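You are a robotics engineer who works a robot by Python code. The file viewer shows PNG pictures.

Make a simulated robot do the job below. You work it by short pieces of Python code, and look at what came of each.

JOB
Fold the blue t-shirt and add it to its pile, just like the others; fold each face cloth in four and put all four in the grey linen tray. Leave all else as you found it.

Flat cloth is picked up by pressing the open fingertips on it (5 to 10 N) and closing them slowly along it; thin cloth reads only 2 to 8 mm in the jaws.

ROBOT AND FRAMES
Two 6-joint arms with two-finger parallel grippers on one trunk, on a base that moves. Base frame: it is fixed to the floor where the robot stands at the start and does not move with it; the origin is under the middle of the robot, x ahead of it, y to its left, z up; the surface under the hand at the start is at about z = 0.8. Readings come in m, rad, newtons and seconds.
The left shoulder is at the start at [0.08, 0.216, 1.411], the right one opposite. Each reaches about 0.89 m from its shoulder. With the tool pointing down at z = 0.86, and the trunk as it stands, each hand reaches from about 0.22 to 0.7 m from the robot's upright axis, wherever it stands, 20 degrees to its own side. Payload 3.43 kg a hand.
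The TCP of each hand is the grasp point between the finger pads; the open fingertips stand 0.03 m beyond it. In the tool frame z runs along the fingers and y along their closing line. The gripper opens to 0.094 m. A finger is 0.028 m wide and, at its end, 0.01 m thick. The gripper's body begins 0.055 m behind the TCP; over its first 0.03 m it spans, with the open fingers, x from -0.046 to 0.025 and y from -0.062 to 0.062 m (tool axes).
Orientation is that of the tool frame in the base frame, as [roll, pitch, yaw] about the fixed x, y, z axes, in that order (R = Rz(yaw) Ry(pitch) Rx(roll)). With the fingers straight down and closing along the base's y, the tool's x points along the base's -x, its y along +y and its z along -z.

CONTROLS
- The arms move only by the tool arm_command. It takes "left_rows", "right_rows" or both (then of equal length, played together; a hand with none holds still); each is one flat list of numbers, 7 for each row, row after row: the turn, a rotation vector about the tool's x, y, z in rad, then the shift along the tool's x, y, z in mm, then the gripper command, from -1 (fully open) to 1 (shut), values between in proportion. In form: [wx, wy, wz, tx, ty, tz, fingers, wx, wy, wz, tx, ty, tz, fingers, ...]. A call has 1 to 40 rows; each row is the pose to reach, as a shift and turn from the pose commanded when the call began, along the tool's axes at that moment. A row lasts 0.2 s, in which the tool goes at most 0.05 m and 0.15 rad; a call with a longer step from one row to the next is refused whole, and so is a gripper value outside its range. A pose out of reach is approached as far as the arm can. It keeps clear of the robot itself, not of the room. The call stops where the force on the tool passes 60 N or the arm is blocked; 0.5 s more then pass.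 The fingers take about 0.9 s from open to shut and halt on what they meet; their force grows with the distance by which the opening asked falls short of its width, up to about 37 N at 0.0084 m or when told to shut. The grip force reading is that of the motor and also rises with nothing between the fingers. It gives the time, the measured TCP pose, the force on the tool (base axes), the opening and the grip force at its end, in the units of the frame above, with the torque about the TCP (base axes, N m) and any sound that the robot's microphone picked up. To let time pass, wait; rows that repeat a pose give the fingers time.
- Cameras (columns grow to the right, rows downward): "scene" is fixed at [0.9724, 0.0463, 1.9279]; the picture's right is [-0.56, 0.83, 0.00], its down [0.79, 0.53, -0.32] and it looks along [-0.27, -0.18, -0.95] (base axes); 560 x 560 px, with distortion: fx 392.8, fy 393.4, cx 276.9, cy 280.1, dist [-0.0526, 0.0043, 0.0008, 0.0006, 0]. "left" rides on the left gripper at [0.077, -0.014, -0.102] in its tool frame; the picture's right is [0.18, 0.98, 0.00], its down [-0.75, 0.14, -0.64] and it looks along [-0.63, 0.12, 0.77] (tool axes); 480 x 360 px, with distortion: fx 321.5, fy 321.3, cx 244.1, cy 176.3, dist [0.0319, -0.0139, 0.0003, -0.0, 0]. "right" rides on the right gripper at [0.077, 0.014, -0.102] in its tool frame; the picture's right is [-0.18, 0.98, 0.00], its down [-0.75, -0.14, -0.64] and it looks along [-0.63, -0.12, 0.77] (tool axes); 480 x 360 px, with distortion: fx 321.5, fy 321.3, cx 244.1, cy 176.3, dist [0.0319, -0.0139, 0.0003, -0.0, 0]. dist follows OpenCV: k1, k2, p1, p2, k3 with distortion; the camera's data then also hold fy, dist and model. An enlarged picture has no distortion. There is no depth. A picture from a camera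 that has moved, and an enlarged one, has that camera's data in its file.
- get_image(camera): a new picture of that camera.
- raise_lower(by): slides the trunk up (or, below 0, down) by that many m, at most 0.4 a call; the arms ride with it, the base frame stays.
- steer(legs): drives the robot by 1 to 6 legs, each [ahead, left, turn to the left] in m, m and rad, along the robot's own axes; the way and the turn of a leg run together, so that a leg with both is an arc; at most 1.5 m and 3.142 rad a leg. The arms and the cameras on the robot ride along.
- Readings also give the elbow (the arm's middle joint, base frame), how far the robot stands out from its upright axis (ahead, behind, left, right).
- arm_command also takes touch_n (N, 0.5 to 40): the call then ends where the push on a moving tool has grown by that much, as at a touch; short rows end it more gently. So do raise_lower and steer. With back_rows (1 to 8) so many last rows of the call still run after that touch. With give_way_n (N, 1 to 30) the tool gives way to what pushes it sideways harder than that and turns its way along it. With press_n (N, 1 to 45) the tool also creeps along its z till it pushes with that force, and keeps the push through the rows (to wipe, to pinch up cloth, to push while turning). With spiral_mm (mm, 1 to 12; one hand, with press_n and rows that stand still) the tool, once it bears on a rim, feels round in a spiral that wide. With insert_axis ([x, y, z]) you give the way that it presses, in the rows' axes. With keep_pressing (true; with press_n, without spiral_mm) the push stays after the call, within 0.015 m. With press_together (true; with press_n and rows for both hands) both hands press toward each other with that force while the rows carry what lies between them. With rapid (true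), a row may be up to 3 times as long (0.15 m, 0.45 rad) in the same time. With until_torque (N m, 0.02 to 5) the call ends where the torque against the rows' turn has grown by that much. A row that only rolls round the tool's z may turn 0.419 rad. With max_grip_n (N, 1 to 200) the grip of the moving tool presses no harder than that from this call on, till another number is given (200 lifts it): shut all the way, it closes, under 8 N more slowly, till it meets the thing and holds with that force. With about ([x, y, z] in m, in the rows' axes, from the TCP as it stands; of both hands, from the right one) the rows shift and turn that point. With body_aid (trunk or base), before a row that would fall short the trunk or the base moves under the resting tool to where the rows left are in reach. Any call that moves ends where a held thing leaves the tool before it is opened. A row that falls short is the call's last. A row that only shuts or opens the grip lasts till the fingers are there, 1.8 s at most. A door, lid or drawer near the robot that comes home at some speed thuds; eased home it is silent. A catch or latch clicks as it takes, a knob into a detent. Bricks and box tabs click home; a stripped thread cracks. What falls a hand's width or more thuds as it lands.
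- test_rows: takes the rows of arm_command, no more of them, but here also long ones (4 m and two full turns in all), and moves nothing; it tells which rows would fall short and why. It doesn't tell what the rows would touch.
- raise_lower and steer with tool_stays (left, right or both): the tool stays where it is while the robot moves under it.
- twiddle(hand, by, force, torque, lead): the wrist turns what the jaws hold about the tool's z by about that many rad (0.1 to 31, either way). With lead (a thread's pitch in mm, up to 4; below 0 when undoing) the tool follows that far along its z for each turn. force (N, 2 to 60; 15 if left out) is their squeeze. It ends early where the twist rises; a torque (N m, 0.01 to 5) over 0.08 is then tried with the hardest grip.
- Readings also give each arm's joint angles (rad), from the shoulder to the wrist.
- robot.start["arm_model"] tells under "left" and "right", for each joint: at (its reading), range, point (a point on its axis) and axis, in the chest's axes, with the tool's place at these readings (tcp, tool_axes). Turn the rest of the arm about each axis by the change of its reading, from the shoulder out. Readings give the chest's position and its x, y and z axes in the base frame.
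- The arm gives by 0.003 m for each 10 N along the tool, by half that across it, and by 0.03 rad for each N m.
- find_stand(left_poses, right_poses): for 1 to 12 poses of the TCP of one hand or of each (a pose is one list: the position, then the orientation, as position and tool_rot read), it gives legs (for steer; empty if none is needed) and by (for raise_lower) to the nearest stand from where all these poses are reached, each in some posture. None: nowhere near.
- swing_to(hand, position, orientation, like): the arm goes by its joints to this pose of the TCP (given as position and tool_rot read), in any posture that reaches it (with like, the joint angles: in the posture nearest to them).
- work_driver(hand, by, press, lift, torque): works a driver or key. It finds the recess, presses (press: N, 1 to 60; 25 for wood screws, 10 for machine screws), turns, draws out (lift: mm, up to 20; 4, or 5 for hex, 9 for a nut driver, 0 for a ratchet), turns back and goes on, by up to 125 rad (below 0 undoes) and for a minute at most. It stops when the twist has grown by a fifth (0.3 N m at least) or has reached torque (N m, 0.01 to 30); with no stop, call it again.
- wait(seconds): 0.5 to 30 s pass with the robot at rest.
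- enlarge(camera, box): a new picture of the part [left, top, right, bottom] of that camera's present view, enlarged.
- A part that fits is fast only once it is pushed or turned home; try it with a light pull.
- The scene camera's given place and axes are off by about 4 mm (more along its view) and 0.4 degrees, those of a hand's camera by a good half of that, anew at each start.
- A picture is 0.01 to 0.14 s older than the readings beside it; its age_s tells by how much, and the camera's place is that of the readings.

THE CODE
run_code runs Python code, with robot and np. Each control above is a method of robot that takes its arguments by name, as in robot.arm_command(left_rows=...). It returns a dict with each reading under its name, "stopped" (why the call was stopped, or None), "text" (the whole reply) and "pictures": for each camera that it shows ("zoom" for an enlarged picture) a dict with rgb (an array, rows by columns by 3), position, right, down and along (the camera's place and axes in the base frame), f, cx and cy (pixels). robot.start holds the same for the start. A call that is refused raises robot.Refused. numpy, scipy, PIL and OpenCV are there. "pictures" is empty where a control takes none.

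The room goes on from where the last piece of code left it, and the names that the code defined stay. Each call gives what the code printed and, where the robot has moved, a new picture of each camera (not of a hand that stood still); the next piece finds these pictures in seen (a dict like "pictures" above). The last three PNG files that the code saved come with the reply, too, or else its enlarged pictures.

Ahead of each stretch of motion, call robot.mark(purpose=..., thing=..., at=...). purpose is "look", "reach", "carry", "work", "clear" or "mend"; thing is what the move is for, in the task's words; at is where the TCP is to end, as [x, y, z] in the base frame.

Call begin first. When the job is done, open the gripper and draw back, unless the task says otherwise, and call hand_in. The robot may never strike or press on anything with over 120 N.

Request:
begin()

```text
The code runs in /workdir/runs/start0.
time: 0.0
left_position: [0.4093, 0.337, 0.9419]
left_tool_rot: [-3.142, 0.0, 3.142]
left_wrist_force: [0.0, 0.0, 0.0]
left_wrist_torque: [0.0, 0.0, 0.0]
left_finger_gap: 0.0939
left_gripper_force: 0.0
left_joint angles: [0.353, 0.026, 0.0, 1.97, 0.0, -1.997, -0.353]
left_elbow: [0.123, 0.232, 1.05]
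right_position: [0.5857, -0.1287, 0.9653]
right_tool_rot: [3.136, 0.0, -3.138]
right_wrist_force: [0.0, 0.0, 0.0]
right_wrist_torque: [0.0, 0.0, 0.0]
right_finger_gap: 0.0939
right_gripper_force: 0.1
right_joint angles: [-0.168, 0.478, 0.0, 1.41, 0.005, -1.888, 0.166]
right_elbow: [0.277, -0.182, 1.107]
trunk travel left (down, up): [-0.743, 0.097]
robot x, y, heading: [-0.0013, 0.0036, -0.002]
stands out: [0.63, 0.33, 0.4, 0.3]
chest position: [0.0003, 0.0001, 1.4111]
chest axes: [[1.0, 0.0, -0.0002], [0.0, 1.0, 0.0], [0.0002, 0.0, 1.0]]
at 0 s; pictures: scene, right, left
```

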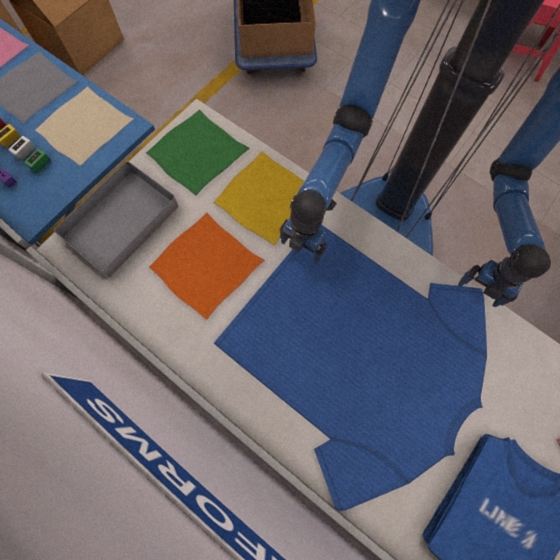

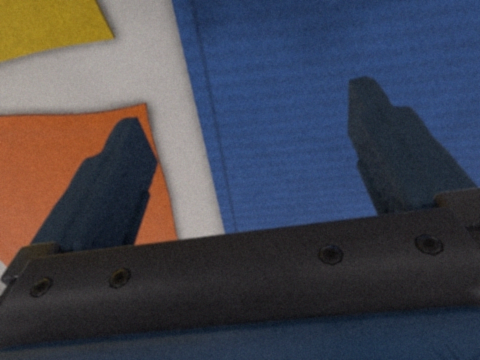

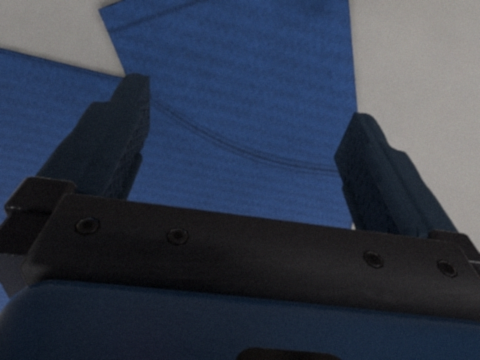

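```python
print(robot.start.keys())
for k,v in robot.start.items():
    if k not in ('pictures','text'): print(k, v)
p=robot.start['pictures']['scene']
print({k:v for k,v in p.items() if k!='rgb'})
from PIL import Image
r=robot.enlarge(camera='scene', box=[380,380,560,560])
print({k:v for k,v in r['pictures']['zoom'].items() if k!='rgb'})
r=robot.enlarge(camera='scene', box=[0,0,300,330])
r=robot.enlarge(camera='scene', box=[200,200,560,560])
```

```text
dict_keys(['stopped', 'text', 'time', 'left_position', 'left_tool_rot', 'left_wrist_force', 'left_wrist_torque', 'left_finger_gap', 'left_gripper_force', 'left_joint angles', 'left_elbow', 'right_position', 'right_tool_rot', 'right_wrist_force', 'right_wrist_torque', 'right_finger_gap', 'right_gripper_force', 'right_joint angles', 'right_elbow', 'trunk travel left (down, up)', 'robot x, y, heading', 'stands out', 'chest position', 'chest axes', 'pictures', 'arm_model'])
stopped None
time 0.0
left_position [0.4093, 0.337, 0.9419]
left_tool_rot [-3.142, 0.0, 3.142]
left_wrist_force [0.0, 0.0, 0.0]
left_wrist_torque [0.0, 0.0, 0.0]
left_finger_gap 0.0939
left_gripper_force 0.0
left_joint angles [0.353, 0.026, 0.0, 1.97, 0.0, -1.997, -0.353]
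left_elbow [0.123, 0.232, 1.05]
right_position [0.5857, -0.1287, 0.9653]
right_tool_rot [3.136, 0.0, -3.138]
right_wrist_force [0.0, 0.0, 0.0]
right_wrist_torque [0.0, 0.0, 0.0]
right_finger_gap 0.0939
right_gripper_force 0.1
right_joint angles [-0.168, 0.478, 0.0, 1.41, 0.005, -1.888, 0.166]
right_elbow [0.277, -0.182, 1.107]
trunk travel left (down, up) [-0.743, 0.097]
robot x, y, heading [-0.0013, 0.0036, -0.002]
stands out [0.63, 0.33, 0.4, 0.3]
chest position [0.0003, 0.0001, 1.4111]
chest axes [[1.0, 0.0, -0.0002], [0.0, 1.0, 0.0], [0.0002, 0.0, 1.0]]
arm_model {'left': {'at': [0.35291, 0.02548, 0.0, 1.97048, -0.00052, -1.99578, -0.35256], 'range': [[-1.8675, 1.8675], [-1.15192, 2.16421], [0.0, 0.0], [0.03491, 2.56563], [-2.86234, 2.86234], [-2.00713, 2.00713], [-3.00197, 3.00197]], 'point': [[0.0797, 0.2156, 0.1021], [0.0797, 0.2156, 0.0002], [0.0823, 0.2165, -0.1085], [0.1231, 0.2316, -0.3611], [0.2243, 0.2688, -0.3529], [0.4089, 0.3368, -0.2638], [0.4089, 0.3369, -0.3338]], 'axis': [[-0.0002, 0.0, 1.0], [0.3456, -0.9384, 0.0], [0.0, 0.0, 0.0], [0.3456, -0.9384, 0.0], [-0.8548, -0.3149, -0.4126], [0.3459, -0.9383, -0.0005], [-0.0001, -0.0006, 1.0]], 'slides': [False, False, False, False, False, False, False], 'tcp': [0.4089, 0.3369, -0.4688], 'tool_axes': [[-1.0, -0.0005, -0.0001], [-0.0005, 1.0, 0.0006], [0.0001, 0.0006, -1.0]]}, 'right': {'at': [-0.16842, 0.47805, 0.0, 1.41058, 0.00541, -1.88827, 0.16598], 'range': [[-1.8675, 1.8675], [-1.15192, 2.16421], [0.0, 0.0], [0.03491, 2.56563], [-2.86234, 2.86234], [-2.00713, 2.00713], [-3.00197, 3.00197]], 'point': [[0.0797, -0.2157, 0.1021], [0.0797, -0.2157, 0.0002], [0.129, -0.2073, -0.0963], [0.2765, -0.1822, -0.3045], [0.3831, -0.1641, -0.3079], [0.5853, -0.1298, -0.2404], [0.5853, -0.1294, -0.3104]], 'axis': [[0.0002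, 0.0, -1.0], [0.1675, -0.9859, 0.0], [0.0, 0.0, 0.0], [0.1675, -0.9859, 0.0], [0.9364, 0.1591, 0.3127], [0.1692, -0.9856, -0.0052], [-0.0003, 0.0052, -1.0]], 'slides': [False, False, False, False, False, False, False], 'tcp': [0.5852, -0.1287, -0.4454], 'tool_axes': [[-1.0, -0.0041, 0.0003], [-0.0041, 1.0, 0.0052], [-0.0003, 0.0052, -1.0]]}}
{'position': array([0.9724, 0.0463, 1.9279]), 'right': array([-0.5558,  0.8313,  0.    ]), 'down': array([ 0.7871,  0.5262, -0.3217]), 'along': array([-0.2675, -0.1788, -0.9468]), 'f': 392.8, 'cx': 276.9, 'cy': 280.1, 'fy': 393.4, 'dist': array([-0.0526,  0.0043,  0.0008,  0.0006,  0.    ]), 'model': 'radial', 'age_s': 0.037}
{'position': array([0.9724, 0.0463, 1.9279]), 'right': array([-0.5558,  0.8313,  0.    ]), 'down': array([ 0.7871,  0.5262, -0.3217]), 'along': array([-0.2675, -0.1788, -0.9468]), 'f': 1129.7, 'cx': -298.2, 'cy': -287.8, 'age_s': 0.037}
at 0 s; pictures: 002_zoom.png, 003_zoom.png, 004_zoom.png
```

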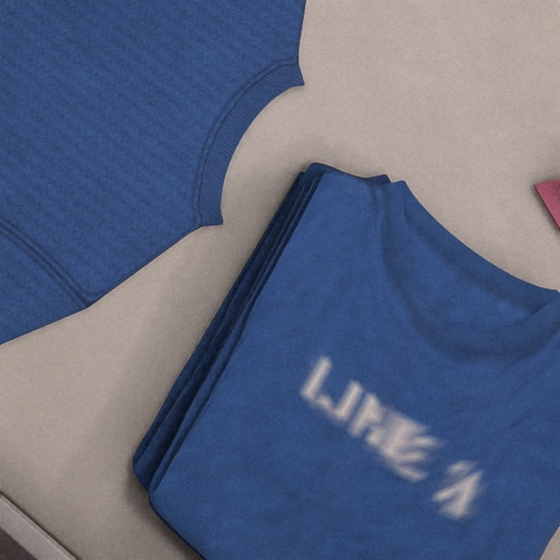

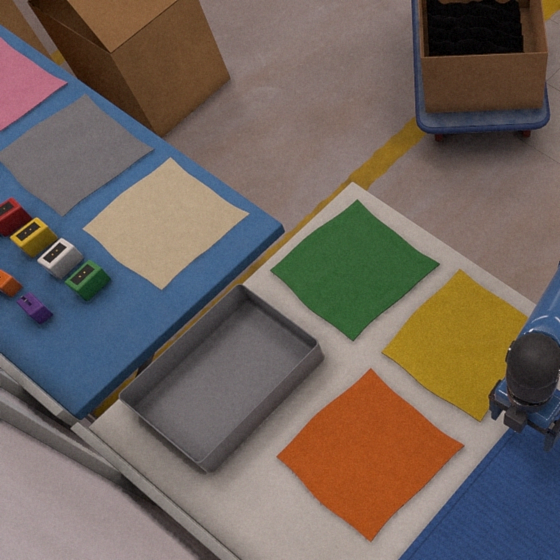

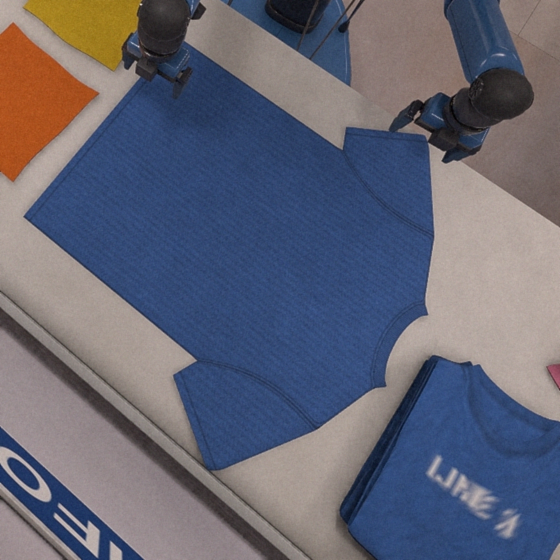

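```python
import cv2, numpy as np
from scipy.spatial.transform import Rotation as Rot
from PIL import Image, ImageDraw
def proj(p,P):
    P=np.asarray(P,float); d=P-np.array(p['position'])
    x=d@np.array(p['right']); y=d@np.array(p['down']); z=d@np.array(p['along'])
    z=np.where(z<1e-3,1e-3,z)
    x=x/z;y=y/z
    if p.get('dist') is not None:
        k1,k2,p1,p2,k3=p['dist']; r2=x*x+y*y
        r2c=np.minimum(r2,3.0)
        s=1+k1*r2c+k2*r2c**2+k3*r2c**3
        x,y=x*s+2*p1*x*y+p2*(r2+2*x*x), y*s+p1*(r2+2*y*y)+2*p2*x*y
    return np.stack([p['f']*x+p['cx'], p.get('fy',p['f'])*y+p['cy']],-1)
def ray(p,uv):
    u,v=uv
    x=(u-p['cx'])/p['f']; y=(v-p['cy'])/p.get('fy',p['f'])
    if p.get('dist') is not None:
        q=cv2.undistortPoints(np.array([[[x,y]]],float),np.eye(3),np.array(p['dist'],float))[0,0]; x,y=q
    d=x*np.array(p['right'])+y*np.array(p['down'])+np.array(p['along'])
    return np.array(p['position']),d/np.linalg.norm(d)
def onz(p,uv,z=0.8):
    o,d=ray(p,uv); return o+d*(z-o[2])/d[2]
def ortho(p,xr,yr,z=0.8,res=0.002,grid=0.1,name=None,pts=None):
    # image: up = +x, left = +y
    xs=np.arange(xr[1],xr[0],-res); ys=np.arange(yr[1],yr[0],-res)
    X,Y=np.meshgrid(xs,ys,indexing='ij')
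    uv=proj(p,np.stack([X,Y,np.full_like(X,z)],-1)).astype(np.float32)
    im=cv2.remap(np.ascontiguousarray(p['rgb']),uv[...,0],uv[...,1],cv2.INTER_CUBIC)
    raw=im.copy()
    if name:
        I=Image.fromarray(im); D=ImageDraw.Draw(I,'RGBA')
        if grid:
            for gx in np.arange(np.ceil(xr[0]/grid-1e-6)*grid,xr[1]+1e-6,grid):
                r=(xr[1]-gx)/res; D.line([(0,r),(I.width,r)],fill=(255,255,255,70)); D.text((2,r),f'{gx:.2f}',fill=(255,255,0,255))
            for gy in np.arange(np.ceil(yr[0]/grid-1e-6)*grid,yr[1]+1e-6,grid):
                c=(yr[1]-gy)/res; D.line([(c,0),(c,I.height)],fill=(255,255,255,70)); D.text((c+2,2),f'{gy:.2f}',fill=(255,255,0,255))
        for q in (pts or []):
            r=(xr[1]-q[0])/res;c=(yr[1]-q[1])/res; D.ellipse([c-3,r-3,c+3,r+3],outline=(255,0,0,255))
        I.save(name)
    return raw
S0=robot.get_image(camera='scene')['pictures']['scene']
ortho(S0,(0.0,1.3),(-1.5,1.1),res=0.002,name='o.png')
z=robot.enlarge(camera='scene', box=[500,400,560,480])
Image.fromarray(z['pictures']['zoom']['rgb']).save('z.png')
```

```text
at 0 s; pictures: o.png, z.png
```

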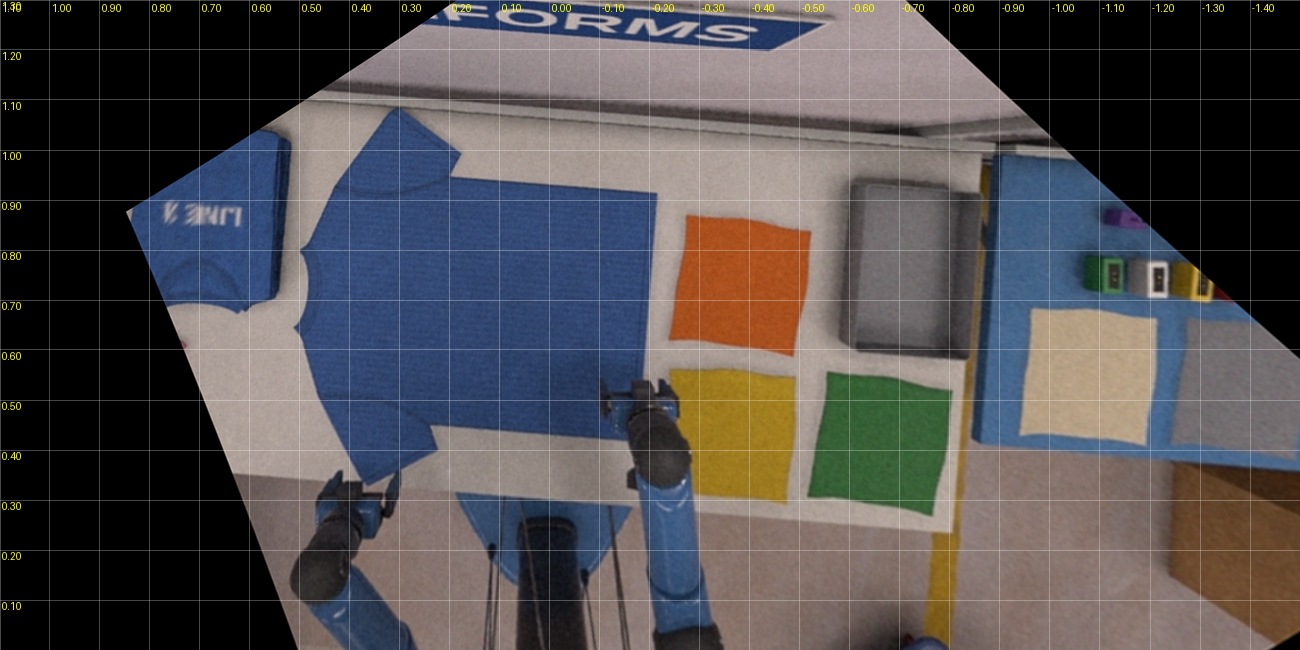

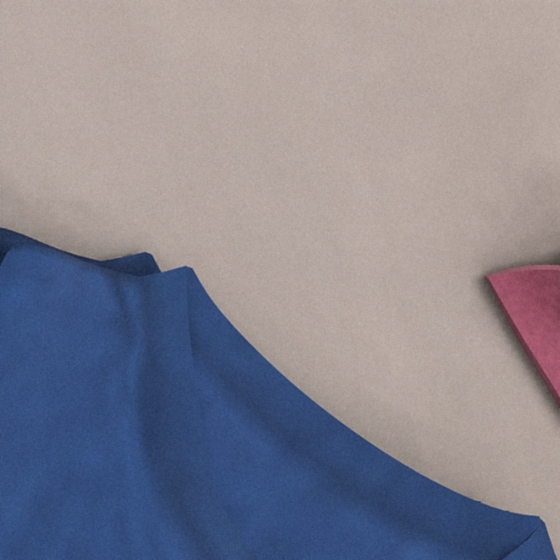

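```python
AM=robot.start['arm_model']
IDX=[0,1,3,4,5,6]
def fk(hand,q,chest=(0.0003,0.0001,1.4111),head=0.0,full=False):
    m=AM[hand]; R=np.eye(3); t=np.zeros(3); pts=[]
    for k,i in enumerate(IDX):
        a=np.array(m['axis'][i]); a=a/np.linalg.norm(a); p=np.array(m['point'][i])
        pts.append(R@p+t)
        Ri=Rot.from_rotvec(a*(q[k]-m['at'][i])).as_matrix()
        t=R@(p-Ri@p)+t; R=R@Ri
    P=R@np.array(m['tcp'])+t; Rt=R@np.array(m['tool_axes']).T
    Rc=Rot.from_euler('z',head).as_matrix(); c=np.array(chest)
    if full: return Rc@P+c,Rc@Rt,[Rc@x+c for x in pts]
    return Rc@P+c,Rc@Rt
from scipy.optimize import least_squares
def ik(hand,P,R,q0=None,chest=(0.0003,0.0001,1.4111),head=0.0):
    m=AM[hand]; lo=np.array([m['range'][i][0] for i in IDX]); hi=np.array([m['range'][i][1] for i in IDX])
    if q0 is None: q0=np.array([m['at'][i] for i in IDX])
    q0=np.clip(q0,lo+1e-3,hi-1e-3)
    def f(q):
        p,r=fk(hand,q,chest,head); return np.r_[p-P,0.3*Rot.from_matrix(r@R.T).as_rotvec()]
    s=least_squares(f,q0,bounds=(lo,hi),xtol=1e-6,ftol=1e-8,max_nfev=60)
    return s.x,np.linalg.norm(s.fun)
RD=np.diag([-1.,1,-1])
def ori(yaw=0,tilt=0,tdir=0):
    # yaw deg about z (0: closing along y, camera on the robot's side); the fingers lean by tilt deg toward the compass direction tdir deg
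    R=Rot.from_euler('z',yaw,degrees=True).as_matrix()@RD
    d=np.radians(tdir); ax=np.array([np.sin(d),-np.cos(d),0])
    return Rot.from_rotvec(ax*np.radians(tilt)).as_matrix()@R
print(ori(0,30,0)[:,2])
print(fk('left',[0.353,0.026,1.97,0,-1.997,-0.353]))
z=robot.enlarge(camera='scene', box=[320,0,560,290]); Image.fromarray(z['pictures']['zoom']['rgb']).save('z1.png')
z=robot.enlarge(camera='scene', box=[40,150,190,300]); Image.fromarray(z['pictures']['zoom']['rgb']).save('z2.png')
z=robot.enlarge(camera='scene', box=[0,20,160,250]); Image.fromarray(z['pictures']['zoom']['rgb']).save('z3.png')
```

```text
[ 0.5        0.        -0.8660254]
(array([0.40916829, 0.33691846, 0.94233636]), array([[-9.99999772e-01,  6.43955223e-05, -8.43405582e-04],
       [ 6.45485488e-05,  1.00000027e+00, -2.52527703e-04],
       [ 8.43689260e-04, -2.52532134e-04, -9.99999797e-01]]))
at 0 s; pictures: z1.png, z2.png, z3.png
```

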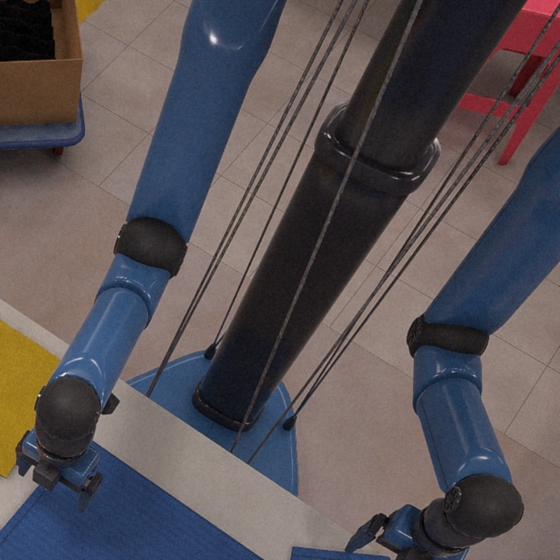

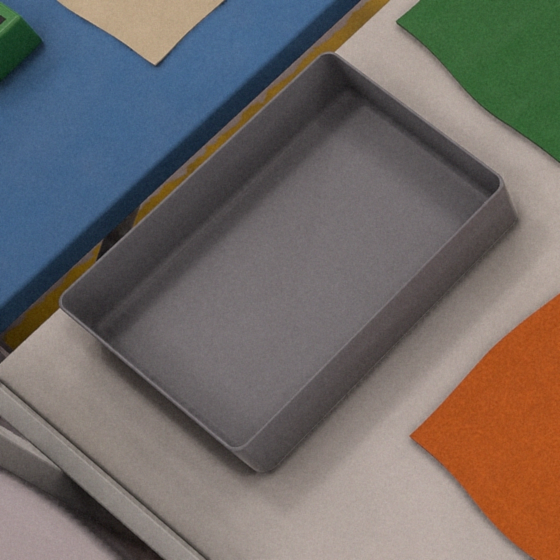

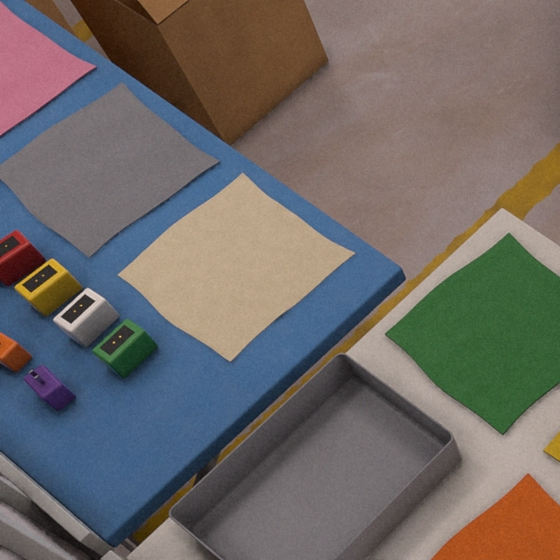

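```python
from scipy.spatial.transform import Slerp
from scipy.interpolate import PchipInterpolator
ST=dict(robot.start)
def upd(r):
    for k,v in r.items():
        if k!='pictures': ST[k]=v
    return r
def pose(h):
    return np.array(ST[h+'_position'],float), Rot.from_euler('xyz',ST[h+'_tool_rot']).as_matrix()
GRIP={'left':-1.0,'right':-1.0}
def g_of(w): return float(np.clip(1-2*w/0.094,-1,1))
def torows(h,traj,base=None):
    p0,R0=base or pose(h); out=[]
    for p,R,g in traj:
        out+=list(Rot.from_matrix(R0.T@R).as_rotvec())+list(1000*R0.T@(np.array(p)-p0))+[float(g)]
    return [float(x) for x in out]
def path(h,wps,n=None,vmax=0.04,wmax=0.12,start=None,ease=True):
    # wps: list of (p,R,g); smooth curve through them; returns list of (p,R,g)
    p0,R0=start[:2] if start else pose(h); g0=start[2] if start else GRIP[h]
    P=np.array([p0]+[w[0] for w in wps],float); Rs=Rot.from_matrix([R0]+[w[1] for w in wps]); G=np.array([g0]+[w[2] for w in wps])
    d=np.maximum(np.linalg.norm(np.diff(P,axis=0),axis=1)/vmax,(Rs[1:]*Rs[:-1].inv()).magnitude()/wmax); d=np.maximum(d,0.3)
    s=np.r_[0,np.cumsum(d)]
    if n is None: n=int(np.ceil(s[-1]*(1.15 if ease else 1)))+(1 if ease else 0)
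    u=np.arange(1,n+1)/n
    if ease: u=u-0.5*np.sin(2*np.pi*u)/(2*np.pi)*0.5
    ss=np.clip(u*s[-1],0,s[-1])
    pp=PchipInterpolator(s,P)(ss); rr=Slerp(s,Rs)(ss).as_matrix(); gg=np.interp(ss,s,G)
    return [(pp[i],rr[i],gg[i]) for i in range(n)]
def show(r):
    ks=['time','stopped']+[h+k for h in('left','right') for k in('_position','_tool_rot','_wrist_force','_finger_gap','_elbow')]
    print({k:r.get(k) for k in ks if k in r})
def run(left=None,right=None,test=False,quiet=False,**kw):
    a={}
    if left and right:
        n=max(len(left),len(right)); left=left+[left[-1]]*(n-len(left)); right=right+[right[-1]]*(n-len(right))
    if left: a['left_rows']=torows('left',left)
    if right: a['right_rows']=torows('right',right)
    if test:
        r=robot.test_rows(**a); print(r['text']); return r
    r=upd(robot.arm_command(**a,**kw))
    if left: GRIP['left']=left[-1][2]
    if right: GRIP['right']=right[-1][2]
    if not quiet: show(r)
    return r
def camof(h,p,R):
    c=robot.start['pictures'][h]; p0=np.array(robot.start[h+'_position']); R0=Rot.from_euler('xyz',robot.start[h+'_tool_rot']).as_matrix()
    M=R@R0.T; d=dict(c); d['position']=p+M@(np.array(c['position'])-p0)
    for k in('right','down','along'): d[k]=M@np.array(c[k])
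    return d
pL=np.array([0.52,0.42,1.28]); RL=ori(50,8,60)
print(ik('left',pL,RL))
c=camof('left',pL,RL)
for q in [(0.7,0.55,.85),(1.03,0.55,.85),(1.03,0.85,.85),(0.7,0.85,.85),(0.6,0.73,.8),(0.37,0.7,.8),(0.4,1.1,.8),(1.1,1.1,.8),(0.7,1.3,.8)]:
    print(q,proj(c,q).round())
run(left=path('left',[(pL,RL,-1)]),test=True)
```

```text
(array([ 0.39190088,  0.66078741,  1.81382819, -0.15449841, -2.00713   ,
        0.37042809]), np.float64(0.16072124420303344))
(0.7, 0.55, 0.85) [191.  68.]
(1.03, 0.55, 0.85) [ 65. 137.]
(1.03, 0.85, 0.85) [159. 210.]
(0.7, 0.85, 0.85) [267. 170.]
(0.6, 0.73, 0.8) [284. 102.]
(0.37, 0.7, 0.8) [396.  36.]
(0.4, 1.1, 0.8) [412. 174.]
(1.1, 1.1, 0.8) [194. 242.]
(0.7, 1.3, 0.8) [326. 238.]
left hand would fall short: row 1, 2, 3, 4, 5, 6, 7, 8, 9, 10, 11, 12 (row 1: joint 5 at its end (1 is at the shoulder); short by 0.014 m and 0.035 rad; no clear posture reaches the last pose from here; with body_aid the robot looks for a place from which the rows are in reach)
at 0 s; pictures: scene
```

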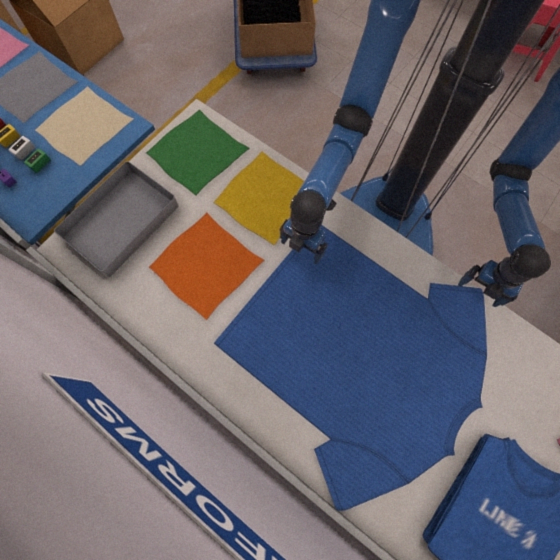

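```python
MASK={}
m=np.zeros((360,480),np.uint8); cv2.fillPoly(m,[np.array([(0,0),(479,0),(479,235),(455,230),(410,150),(370,110),(352,112),(335,152),(352,228),(130,200),(152,130),(150,75),(125,72),(90,100),(35,175),(0,180)])],1); MASK['left']=m
def vis(h,c,pts):
    d=(pts-c['position'])@c['along']; uv=proj(c,pts).round().astype(int)
    ok=(d>0.05)&(uv[:,0]>=0)&(uv[:,0]<480)&(uv[:,1]>=0)&(uv[:,1]<360)
    o=np.zeros(len(pts),bool); o[ok]=MASK[h][uv[ok,1],uv[ok,0]]>0; return o
A=np.array([(x,y,.85) for x in np.linspace(.68,1.05,6) for y in np.linspace(.52,.86,6)])
B=np.array([(x,y,.8) for x in np.linspace(.38,1.1,8) for y in np.linspace(.65,1.3,8)])
q0=np.array([0.353,0.026,1.97,0,-1.997,-0.353]); rng=np.random.default_rng(0); best=[]
lo=np.array([-.2,-.2,.4,-1,-1.98,-2.6]);hi=np.array([1.2,1.6,2.3,1,-.8,2.0])
def sc(q):
    p,R=fk('left',q)
    if p[2]<1.0: return -9,0,0
    c=camof('left',p,R); a=vis('left',c,A).mean(); b=vis('left',c,B).mean()
    return a+b-0.08*np.linalg.norm(q-q0),a,b
qs=rng.uniform(lo,hi,(2500,6)); ss=[sc(q)[0] for q in qs]
for i in np.argsort(ss)[-4:]:
    q=qs[i]; s=ss[i]
    for k in range(400):
        q2=np.clip(q+rng.normal(0,.08,6),lo,hi); s2=sc(q2)[0]
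        if s2>s:q,s=q2,s2
    p,R=fk('left',q); print(q.round(2),np.round(sc(q),2),p.round(3),R[:,2].round(2),camof('left',p,R)['along'].round(2)); best.append((s,q))
```

```text
[-0.2   0.88  1.23 -0.65 -1.85  1.45] [1.66 0.97 0.88] [0.719 0.208 1.18 ] [ 0.28  0.54 -0.8 ] [ 0.08  0.95 -0.29]
[ 0.62  0.17  2.07  0.11 -1.58  0.17] [1.51 0.94 0.62] [0.496 0.488 1.07 ] [ 0.56  0.27 -0.78] [ 0.7   0.67 -0.24]
[ 0.15  0.23  2.16 -0.66 -1.97 -0.41] [1.63 0.94 0.75] [0.476 0.391 1.114] [ 0.18  0.6  -0.78] [ 0.73  0.58 -0.37]
[-0.2   0.08  2.3  -0.74 -1.87  0.66] [1.81 0.97 0.95] [0.473 0.271 1.114] [ 0.43  0.57 -0.7 ] [ 0.53  0.85 -0.08]
at 0 s; pictures: none, as the robot has not moved
```

```python
lo=np.array([-.5,-.2,.4,-1,-1.98,0.6]);hi=np.array([1.2,1.8,2.3,1,-.8,2.6])
qg=np.array([0.3,0.0,1.9,0,-1.9,1.25])
def sc(q):
    p,R=fk('left',q)
    if p[2]<1.0: return -9,0,0
    c=camof('left',p,R); a=vis('left',c,A).mean(); b=vis('left',c,B).mean()
    return 1.5*a+b-0.15*np.linalg.norm(q-qg)+3*min(c['position'][2]-1.42,0),a,b
qs=rng.uniform(lo,hi,(2500,6)); ss=[sc(q)[0] for q in qs]; best=[]
for i in np.argsort(ss)[-4:]:
    q=qs[i]; s=ss[i]
    for k in range(500):
        q2=np.clip(q+rng.normal(0,.06,6),lo,hi); s2=sc(q2)[0]
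        if s2>s:q,s=q2,s2
    p,R=fk('left',q); c=camof('left',p,R); print(q.round(2),np.round(sc(q),2),p.round(3),R[:,2].round(2),c['position'].round(2),c['along'].round(2)); best.append((s,q))
```

```text
[-0.18  1.62  1.02 -0.66 -1.98  2.26] [2.04 1.   0.88] [0.726 0.214 1.584] [ 0.54  0.47 -0.7 ] [0.74 0.13 1.68] [-0.11  0.67 -0.74]
[-0.5   1.15  1.24 -0.86 -1.98  2.02] [2.09 0.97 0.92] [0.696 0.041 1.359] [ 0.48  0.53 -0.7 ] [ 0.7  -0.07  1.42] [-0.05  0.89 -0.46]
[-0.42  1.71  0.9  -0.93 -1.98  2.34] [2.12 1.   1.  ] [0.691 0.108 1.625] [ 0.55  0.56 -0.62] [0.7  0.01 1.71] [-0.12  0.73 -0.68]
[-0.5   1.42  0.71 -0.65 -1.96  2.04] [2.13 1.   0.97] [ 0.721 -0.003  1.359] [ 0.33  0.46 -0.82] [ 0.73 -0.11  1.42] [-0.06  0.89 -0.46]
at 0 s; pictures: none, as the robot has not moved
```

```python
def qnow(h): return np.array(ST[h+'_joint angles'])[IDX]
def chest(): 
    ax=np.array(ST['chest axes']); return np.array(ST['chest position']),float(np.arctan2(ax[0][1],ax[0][0]))
def jpath(h,q1,g,n=None):
    q0=qnow(h); c,hd=chest(); pa,Ra=pose(h); pm,Rm=fk(h,q0,c,hd)
    for n in ([n] if n else range(4,41)):
        u=np.arange(1,n+1)/n; u=u-0.25*np.sin(2*np.pi*u)/(2*np.pi)
        T=[]
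        for x in u:
            p,R=fk(h,q0+(q1-q0)*x,c,hd); T.append((p+(pa-pm),Rot.from_matrix(R).as_matrix(),GRIP[h]+(g-GRIP[h])*x))
        P=np.array([pa]+[t[0] for t in T]); Rs=Rot.from_matrix([Ra]+[t[1] for t in T])
        if np.linalg.norm(np.diff(P,axis=0),axis=1).max()<0.047 and (Rs[1:]*Rs[:-1].inv()).magnitude().max()<0.14: break
    return T
q=np.array([-0.1,1.1,1.2,-0.65,-1.93,1.75]); print(sc(q),fk('left',q)[0])
T=jpath('left',q,-1); print(len(T))
robot.mark(purpose='look',thing='pile of blue t-shirts and the face cloths',at=[float(x) for x in T[-1][0]])
r=run(left=T)
L1=robot.get_image(camera='left')['pictures']['left']
ortho(L1,(0.2,1.3),(0.3,1.7),res=0.002,name='o.png')
```

```text
(np.float64(1.3728042370065023), np.float64(0.6388888888888888), np.float64(0.828125)) [0.73767287 0.26647546 1.30209784]
19
{'time': 4.5, 'stopped': None, 'left_position': [0.738, 0.2671, 1.3013], 'left_tool_rot': [-2.587, 0.381, -1.033], 'left_wrist_force': [0.4, -1.6, -2.9], 'left_finger_gap': 0.0939, 'left_elbow': [0.418, 0.182, 1.279], 'right_position': [0.586, -0.1286, 0.9649], 'right_tool_rot': [3.136, -0.002, -3.138], 'right_wrist_force': [-0.2, -0.1, -0.1], 'right_finger_gap': 0.0939, 'right_elbow': [0.277, -0.182, 1.107]}
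at 4 s; pictures: scene, left, o.png
```

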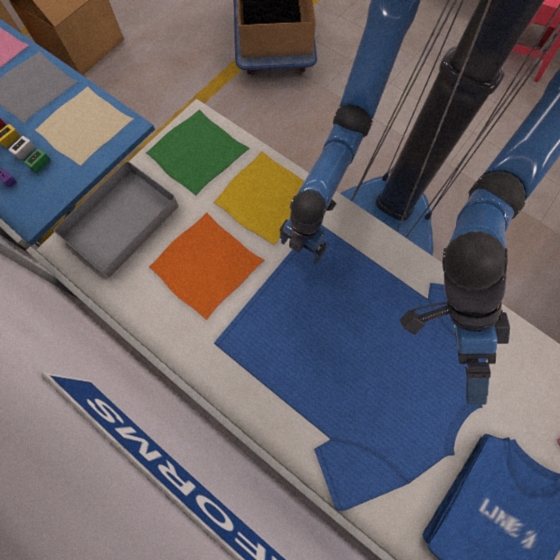

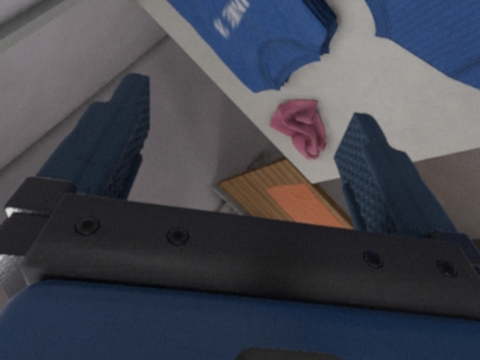

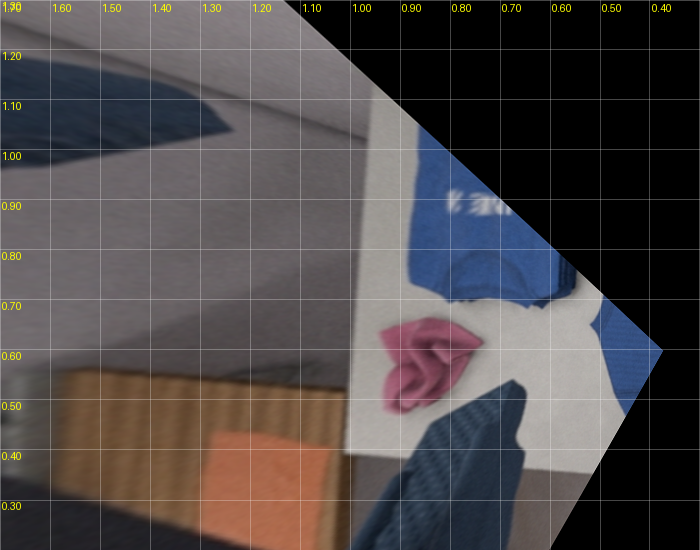

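```python
def zoom(cam,box,name=None):
    z=robot.enlarge(camera=cam,box=[int(b) for b in box])['pictures']['zoom']
    if name: Image.fromarray(z['rgb']).save(name)
    return z
ZL1=zoom('left',[250,80,350,170],'z1.png')
ZL2=zoom('left',[150,0,360,130],'z2.png')
ZL3=zoom('left',[190,130,380,240],'z3.png')
```

```text
at 4 s; pictures: z1.png, z2.png, z3.png
```

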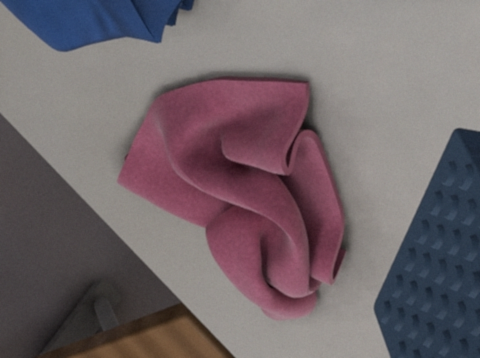

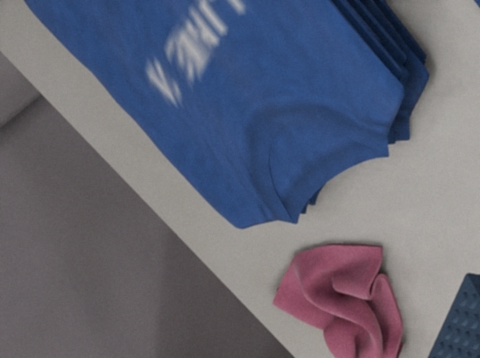

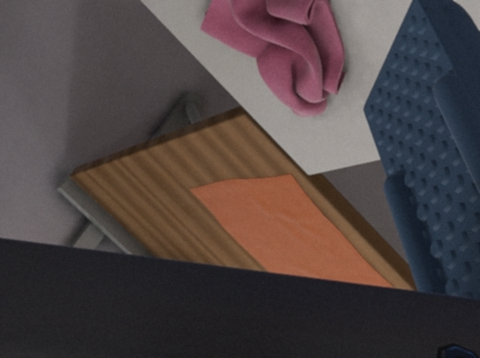

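```python
def tri(*obs):
    Aa=np.zeros((3,3));b=np.zeros(3)
    rs=[ray(p,uv) for p,uv in obs]
    for o,d in rs:
        M=np.eye(3)-np.outer(d,d);Aa+=M;b+=M@o
    X=np.linalg.solve(Aa,b); return X.round(4),[round(float(np.linalg.norm(np.cross(X-o,d))),4) for o,d in rs]
ZS=zoom('scene',[380,380,560,560])
print('collar r',tri((ZS,(403,181)),(ZL2,(388,155))))
print('collar l',tri((ZS,(557,290)),(ZL2,(296,222))))
print('pink corner',tri((ZS,(533,184)),(ZL1,(308,83))))
print('shirt collar near',tri((S0,(482,407)),(L1,(376,36))))
for z in (0.85,):
    a=ortho(ZS,(0.62,1.12),(0.48,0.92),z=z,res=0.001,grid=0.05,name='a.png')
    b=ortho(ZL2,(0.62,1.12),(0.48,0.92),z=z,res=0.001,grid=0.05,name='b.png')
I=Image.new('RGB',(880,500)); I.paste(Image.open('a.png'),(0,0)); I.paste(Image.open('b.png'),(440,0)); I.save('a.png'); 
import os; os.remove('b.png')
ortho(S0,(0.25,1.15),(-0.3,0.6),z=0.8,res=0.001,grid=0.05,name='o.png')
```

```text
collar r (array([0.6899, 0.5966, 0.8567]), [0.001, 0.001])
collar l (array([0.6981, 0.7417, 0.8523]), [0.0022, 0.0022])
pink corner (array([0.6169, 0.7159, 0.8177]), [0.0015, 0.0015])
shirt collar near (array([0.6551, 0.5012, 0.8296]), [0.0006, 0.0006])
at 4 s; pictures: a.png, o.png
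```

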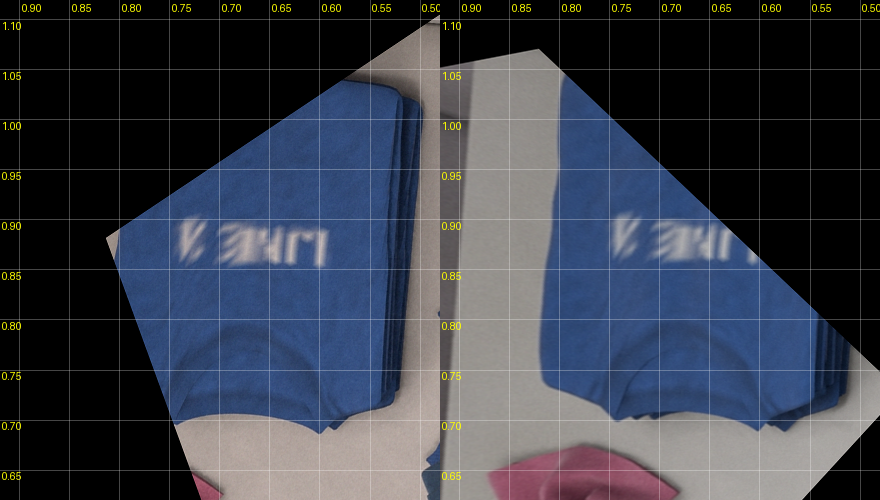

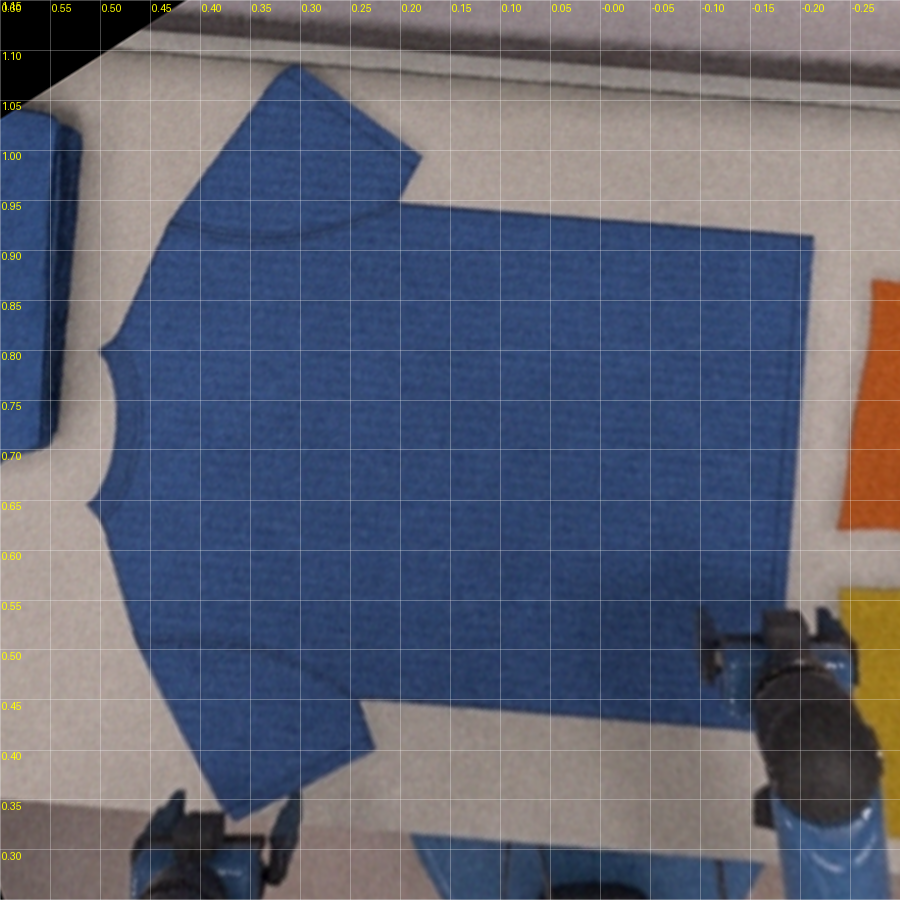

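```python
m=np.zeros((360,480),np.uint8); cv2.fillPoly(m,[np.array([(0,0),(479,0),(479,185),(410,108),(372,78),(350,80),(350,140),(375,210),(140,240),(158,160),(140,118),(118,120),(78,165),(30,240),(0,275)])],1); MASK['right']=m
def edge(y): return 0.306+0.0775*y
U=np.array([(edge(y)+dx,y,z) for y in np.linspace(-.7,.9,17) for dx in (0.0,0.1,0.2) for z in (0.05,0.25)])
def unocc(c,pts):
    o=c['position']; ok=np.ones(len(pts),bool)
    for zz in (0.8,0.74):
        t=(zz-o[2])/(pts[:,2]-o[2]); X=o+(pts-o)*t[:,None]; ok&=(X[:,0]<edge(X[:,1]))|(t<0)
    return ok
qg,e=ik('right',np.array([0.43,-0.15,0.87]),ori(86)); print(qg,e)
def sc(q):
    p,R=fk('right',q)
    if p[2]<0.88 or p[1]>-0.22: return -9,0
    c=camof('right',p,R); a=(vis('right',c,U)&unocc(c,U)).mean()
    return a-0.22*np.linalg.norm(q-qg),a
lo=np.array([-.3,-1.0,1.2,-1,-1.95,-2.6]);hi=np.array([1.4,0.6,2.5,1,-.6,1.0])
qs=rng.uniform(lo,hi,(3000,6)); ss=[sc(q)[0] for q in qs]; best=[]
for i in np.argsort(ss)[-4:]:
    q=qs[i]; s=ss[i]
    for k in range(500):
        q2=np.clip(q+rng.normal(0,.06,6),lo,hi); s2=sc(q2)[0]
        if s2>s:q,s=q2,s2
    p,R=fk('right',q); c=camof('right',p,R); print(q.round(2),np.round(sc(q),2),p.round(3),R[:,2].round(2),c['position'].round(2),c['along'].round(2)); best.append((s,q))
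```

```text
[-1.85479722e-01  1.00314296e-03  1.76732303e+00 -2.74523530e-05
 -1.76854312e+00 -1.31554674e+00] 7.010756212922763e-09
[ 1.02 -0.7   2.29  0.24 -1.9  -1.19] [0.49 0.82] [ 0.146 -0.234  0.891] [ 0.03  0.38 -0.93] [ 0.06 -0.27  0.98] [ 0.67  0.3  -0.68]
[ 0.94 -0.76  2.46  0.21 -1.95 -1.07] [0.5  0.84] [ 0.14  -0.229  0.934] [ 0.01  0.32 -0.95] [ 0.06 -0.26  1.03] [ 0.65  0.24 -0.72]
[ 0.7  -0.59  2.27  0.25 -1.91 -0.85] [0.54 0.82] [ 0.188 -0.244  0.893] [-0.03  0.33 -0.94] [ 0.11 -0.28  0.99] [ 0.62  0.27 -0.74]
[ 0.75 -0.6   2.33  0.2  -1.95 -0.9 ] [0.52 0.81] [ 0.18  -0.255  0.91 ] [-0.03  0.29 -0.96] [ 0.1  -0.29  1.01] [ 0.62  0.24 -0.75]
at 4 s; pictures: none, as the robot has not moved
```

```python
AX=np.radians(-4.43)
eu=np.array([np.cos(AX),np.sin(AX),0]); ev=np.array([-np.sin(AX),np.cos(AX),0]); O=np.array([0.668,-0.194,0.0])
def sh(u,v,z): return O+u*eu+v*ev+np.array([0,0,z])
YW=np.degrees(AX)
qr=np.array([0.62,-0.59,2.27,0.25,-1.91,-0.95]); print(sc(qr),fk('right',qr)[0])
ql,e=ik('left',sh(-0.30,0.50,0.92),ori(90+YW),np.array([0.3,0,1.9,0,-1.9,1.2])); print(ql,e)
TL=jpath('left',ql,-1); TR=jpath('right',qr,-1); n=max(len(TL),len(TR))
TL=jpath('left',ql,-1,n); TR=jpath('right',qr,-1,n)
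print(n,min(t[0][2] for t in TR),min(t[0][2] for t in TL))
t=run(left=TL,right=TR,test=True)
```

```text
(np.float64(0.42962267850943175), np.float64(0.696078431372549)) [ 0.19046087 -0.23559918  0.89374272]
[ 3.29547732e-01 -4.09576599e-03  1.93149978e+00  7.02903571e-05
 -1.92752674e+00  1.16402157e+00] 2.532705183532675e-08
15 0.8703855255173178 0.9193997856122078
right hand would fall short: row 12, 13, 14, 15 (row 12: the arm would meet the robot's body; short by 0.022 m and 0.035 rad; no clear posture reaches the last pose from here; it does with the base -0.1 m ahead and 0.0 to the left; it does with the tool turned by [-0.244, 0.087, 0.052] rad about the base axes; with body_aid the robot looks for a place from which the rows are in reach)
at 4 s; pictures: scene
```

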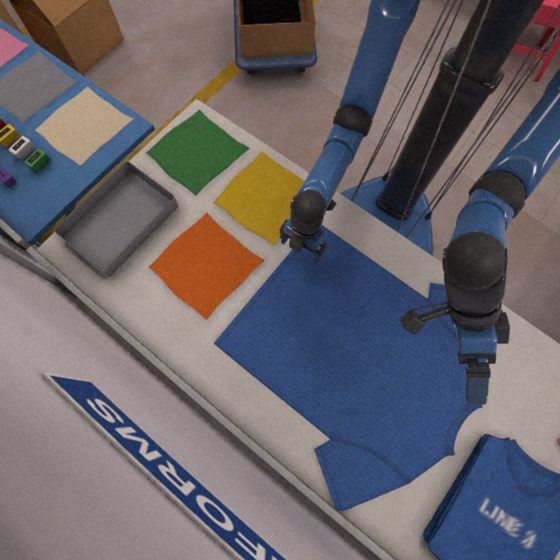

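```python
lo=np.array([-.3,-0.75,1.2,-1,-1.95,-2.6]);hi=np.array([0.15,0.6,2.5,1,-.6,1.0])
def sc(q):
    p,R=fk('right',q)
    if p[2]<0.88 or p[1]>-0.20: return -9,0
    c=camof('right',p,R); a=(vis('right',c,U)&unocc(c,U)).mean()
    return a-0.22*np.linalg.norm(q-qg),a
qs=rng.uniform(lo,hi,(2000,6)); ss=[sc(q)[0] for q in qs]; best=[]
for i in np.argsort(ss)[-3:]:
    q=qs[i]; s=ss[i]
    for k in range(500):
        q2=np.clip(q+rng.normal(0,.06,6),lo,hi); s2=sc(q2)[0]
        if s2>s:q,s=q2,s2
    p,R=fk('right',q); c=camof('right',p,R); print(q.round(2),np.round(sc(q),2),p.round(3),R[:,2].round(2),c['position'].round(2),c['along'].round(2)); best.append((s,q))
    print(robot.test_rows(right_rows=torows('right',jpath('right',q,-1)))['text'][:200])
```

```text
[ 0.06 -0.58  2.29  0.11 -1.87 -0.94] [0.47 0.67] [ 0.2   -0.202  0.894] [-0.16  0.11 -0.98] [ 0.16 -0.27  1.  ] [ 0.36  0.51 -0.78]
every row is in reach
[ 0.13 -0.54  2.32  0.13 -1.94 -1.04] [0.47 0.67] [ 0.212 -0.208  0.911] [-0.14  0.14 -0.98] [ 0.17 -0.28  1.01] [ 0.36  0.55 -0.76]
every row is in reach
[-0.01 -0.75  2.46  0.06 -1.87 -0.74] [0.39 0.66] [ 0.147 -0.204  0.927] [-0.16  0.05 -0.99] [ 0.1  -0.25  1.03] [ 0.41  0.39 -0.82]
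every row is in reach
at 4 s; pictures: scene
```

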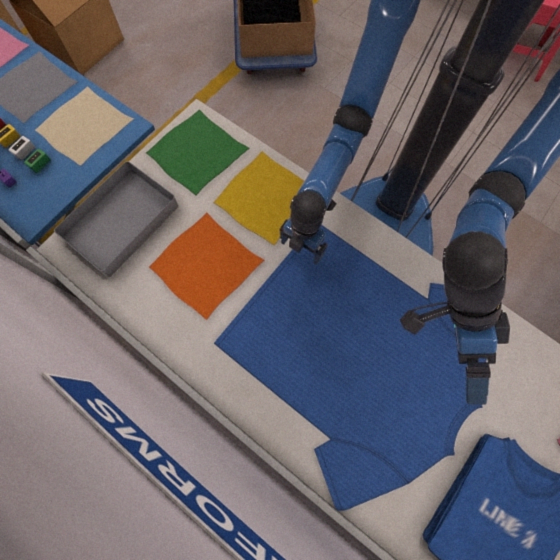

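```python
qr=np.array([0.06,-0.6,2.3,0.11,-1.87,-0.94])
TL=jpath('left',ql,-1); TR=jpath('right',qr,-1); n=max(len(TL),len(TR))
TL=jpath('left',ql,-1,n); TR=jpath('right',qr,-1,n)
print(n,min(t[0][2] for t in TR),min(t[0][2] for t in TL))
robot.mark(purpose='look',thing='room for the base under the table, on the way to the blue t-shirt',at=[float(x) for x in TR[-1][0]])
r=run(left=TL,right=TR)
R1=robot.get_image(camera='right')['pictures']['right']
z=zoom('right',[0,0,480,280]); 
im=np.clip((z['rgb']/255.)**0.6*255,0,255).astype(np.uint8); Image.fromarray(im).resize((960,720),Image.BICUBIC).save('z1.png')
```

```text
15 0.8717139419814811 0.9193997856122078
{'time': 8.0, 'stopped': None, 'left_position': [0.4082, 0.3253, 0.9197], 'left_tool_rot': [-3.14, 0.0, -1.648], 'left_wrist_force': [0.3, -2.9, -0.5], 'left_finger_gap': 0.0939, 'left_elbow': [0.113, 0.227, 1.049], 'right_position': [0.1922, -0.2008, 0.8947], 'right_tool_rot': [2.944, -0.011, -2.238], 'right_wrist_force': [1.3, -2.3, -0.5], 'right_finger_gap': 0.0939, 'right_elbow': [-0.094, -0.205, 1.092]}
at 8 s; pictures: scene, right, left, z1.png
```

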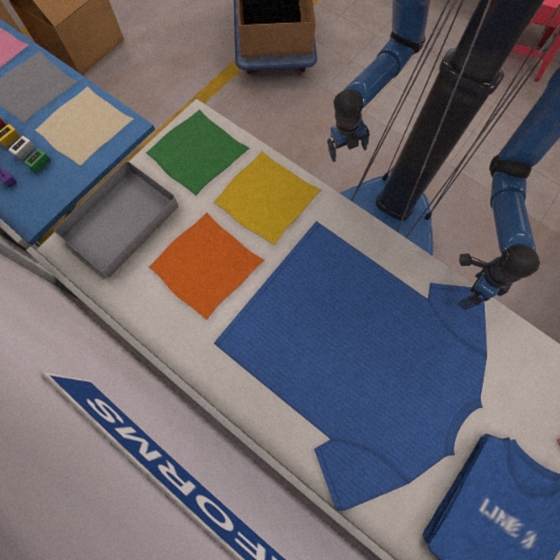

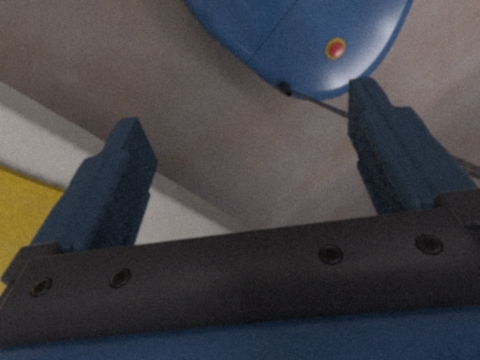

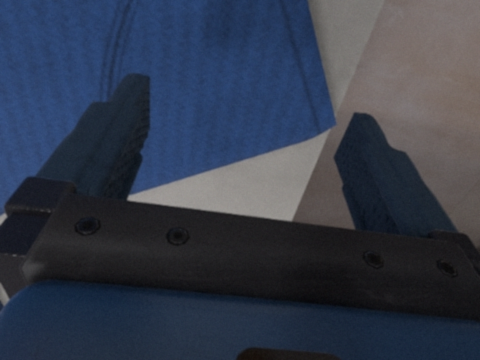

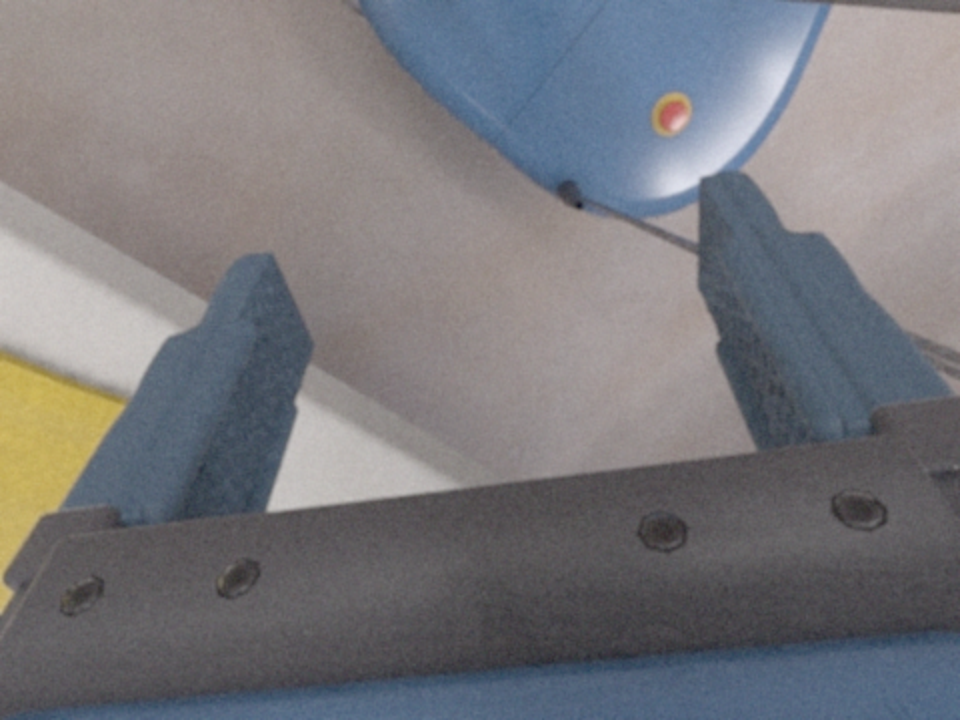

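```python
S1=robot.get_image(camera='scene')['pictures']['scene']
ortho(R1,(-0.3,1.0),(-0.7,1.0),z=0.0,res=0.002,name='o.png')
for z in (0.15,0.2,0.25,0.3): print(z,onz(R1,(285,90),z).round(3),onz(R1,(335,48),z).round(3))
ZB=zoom('scene',[320,0,560,290],'z1.png')
# planes of the rod seen by the hand camera and of the rods seen by the scene camera
def plane(p,a,b):
    o,d1=ray(p,a);_,d2=ray(p,b);n=np.cross(d1,d2);n/=np.linalg.norm(n);return n,n@o
n1,c1=plane(R1,(290,93),(479,174))
for nm,a,b in [('centre',(232,450),(418,0)),('right',(248,462),(560,25)),('left',(150,392),(357,0))]:
    n2,c2=plane(ZB,a,b)
    print(nm,[np.linalg.solve(np.array([n1,n2,[0,0,1]]),[c1,c2,z]).round(3) for z in (0.25,0.8,1.2)])
```

```text
0.15 [0.239 0.19  0.15 ] [0.071 0.219 0.15 ]
0.2 [0.234 0.163 0.2  ] [0.075 0.191 0.2  ]
0.25 [0.228 0.136 0.25 ] [0.08  0.162 0.25 ]
0.3 [0.223 0.11  0.3  ] [0.085 0.134 0.3  ]
centre [array([0.238, 0.105, 0.25 ]), array([0.122, 0.033, 0.8  ]), array([ 0.037, -0.019,  1.2  ])]
right [array([0.239, 0.101, 0.25 ]), array([0.104, 0.105, 0.8  ]), array([0.005, 0.108, 1.2  ])]
left [array([ 0.306, -0.157,  0.25 ]), array([ 0.163, -0.128,  0.8  ]), array([ 0.06 , -0.107,  1.2  ])]
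at 8 s; pictures: o.png, z1.png
```

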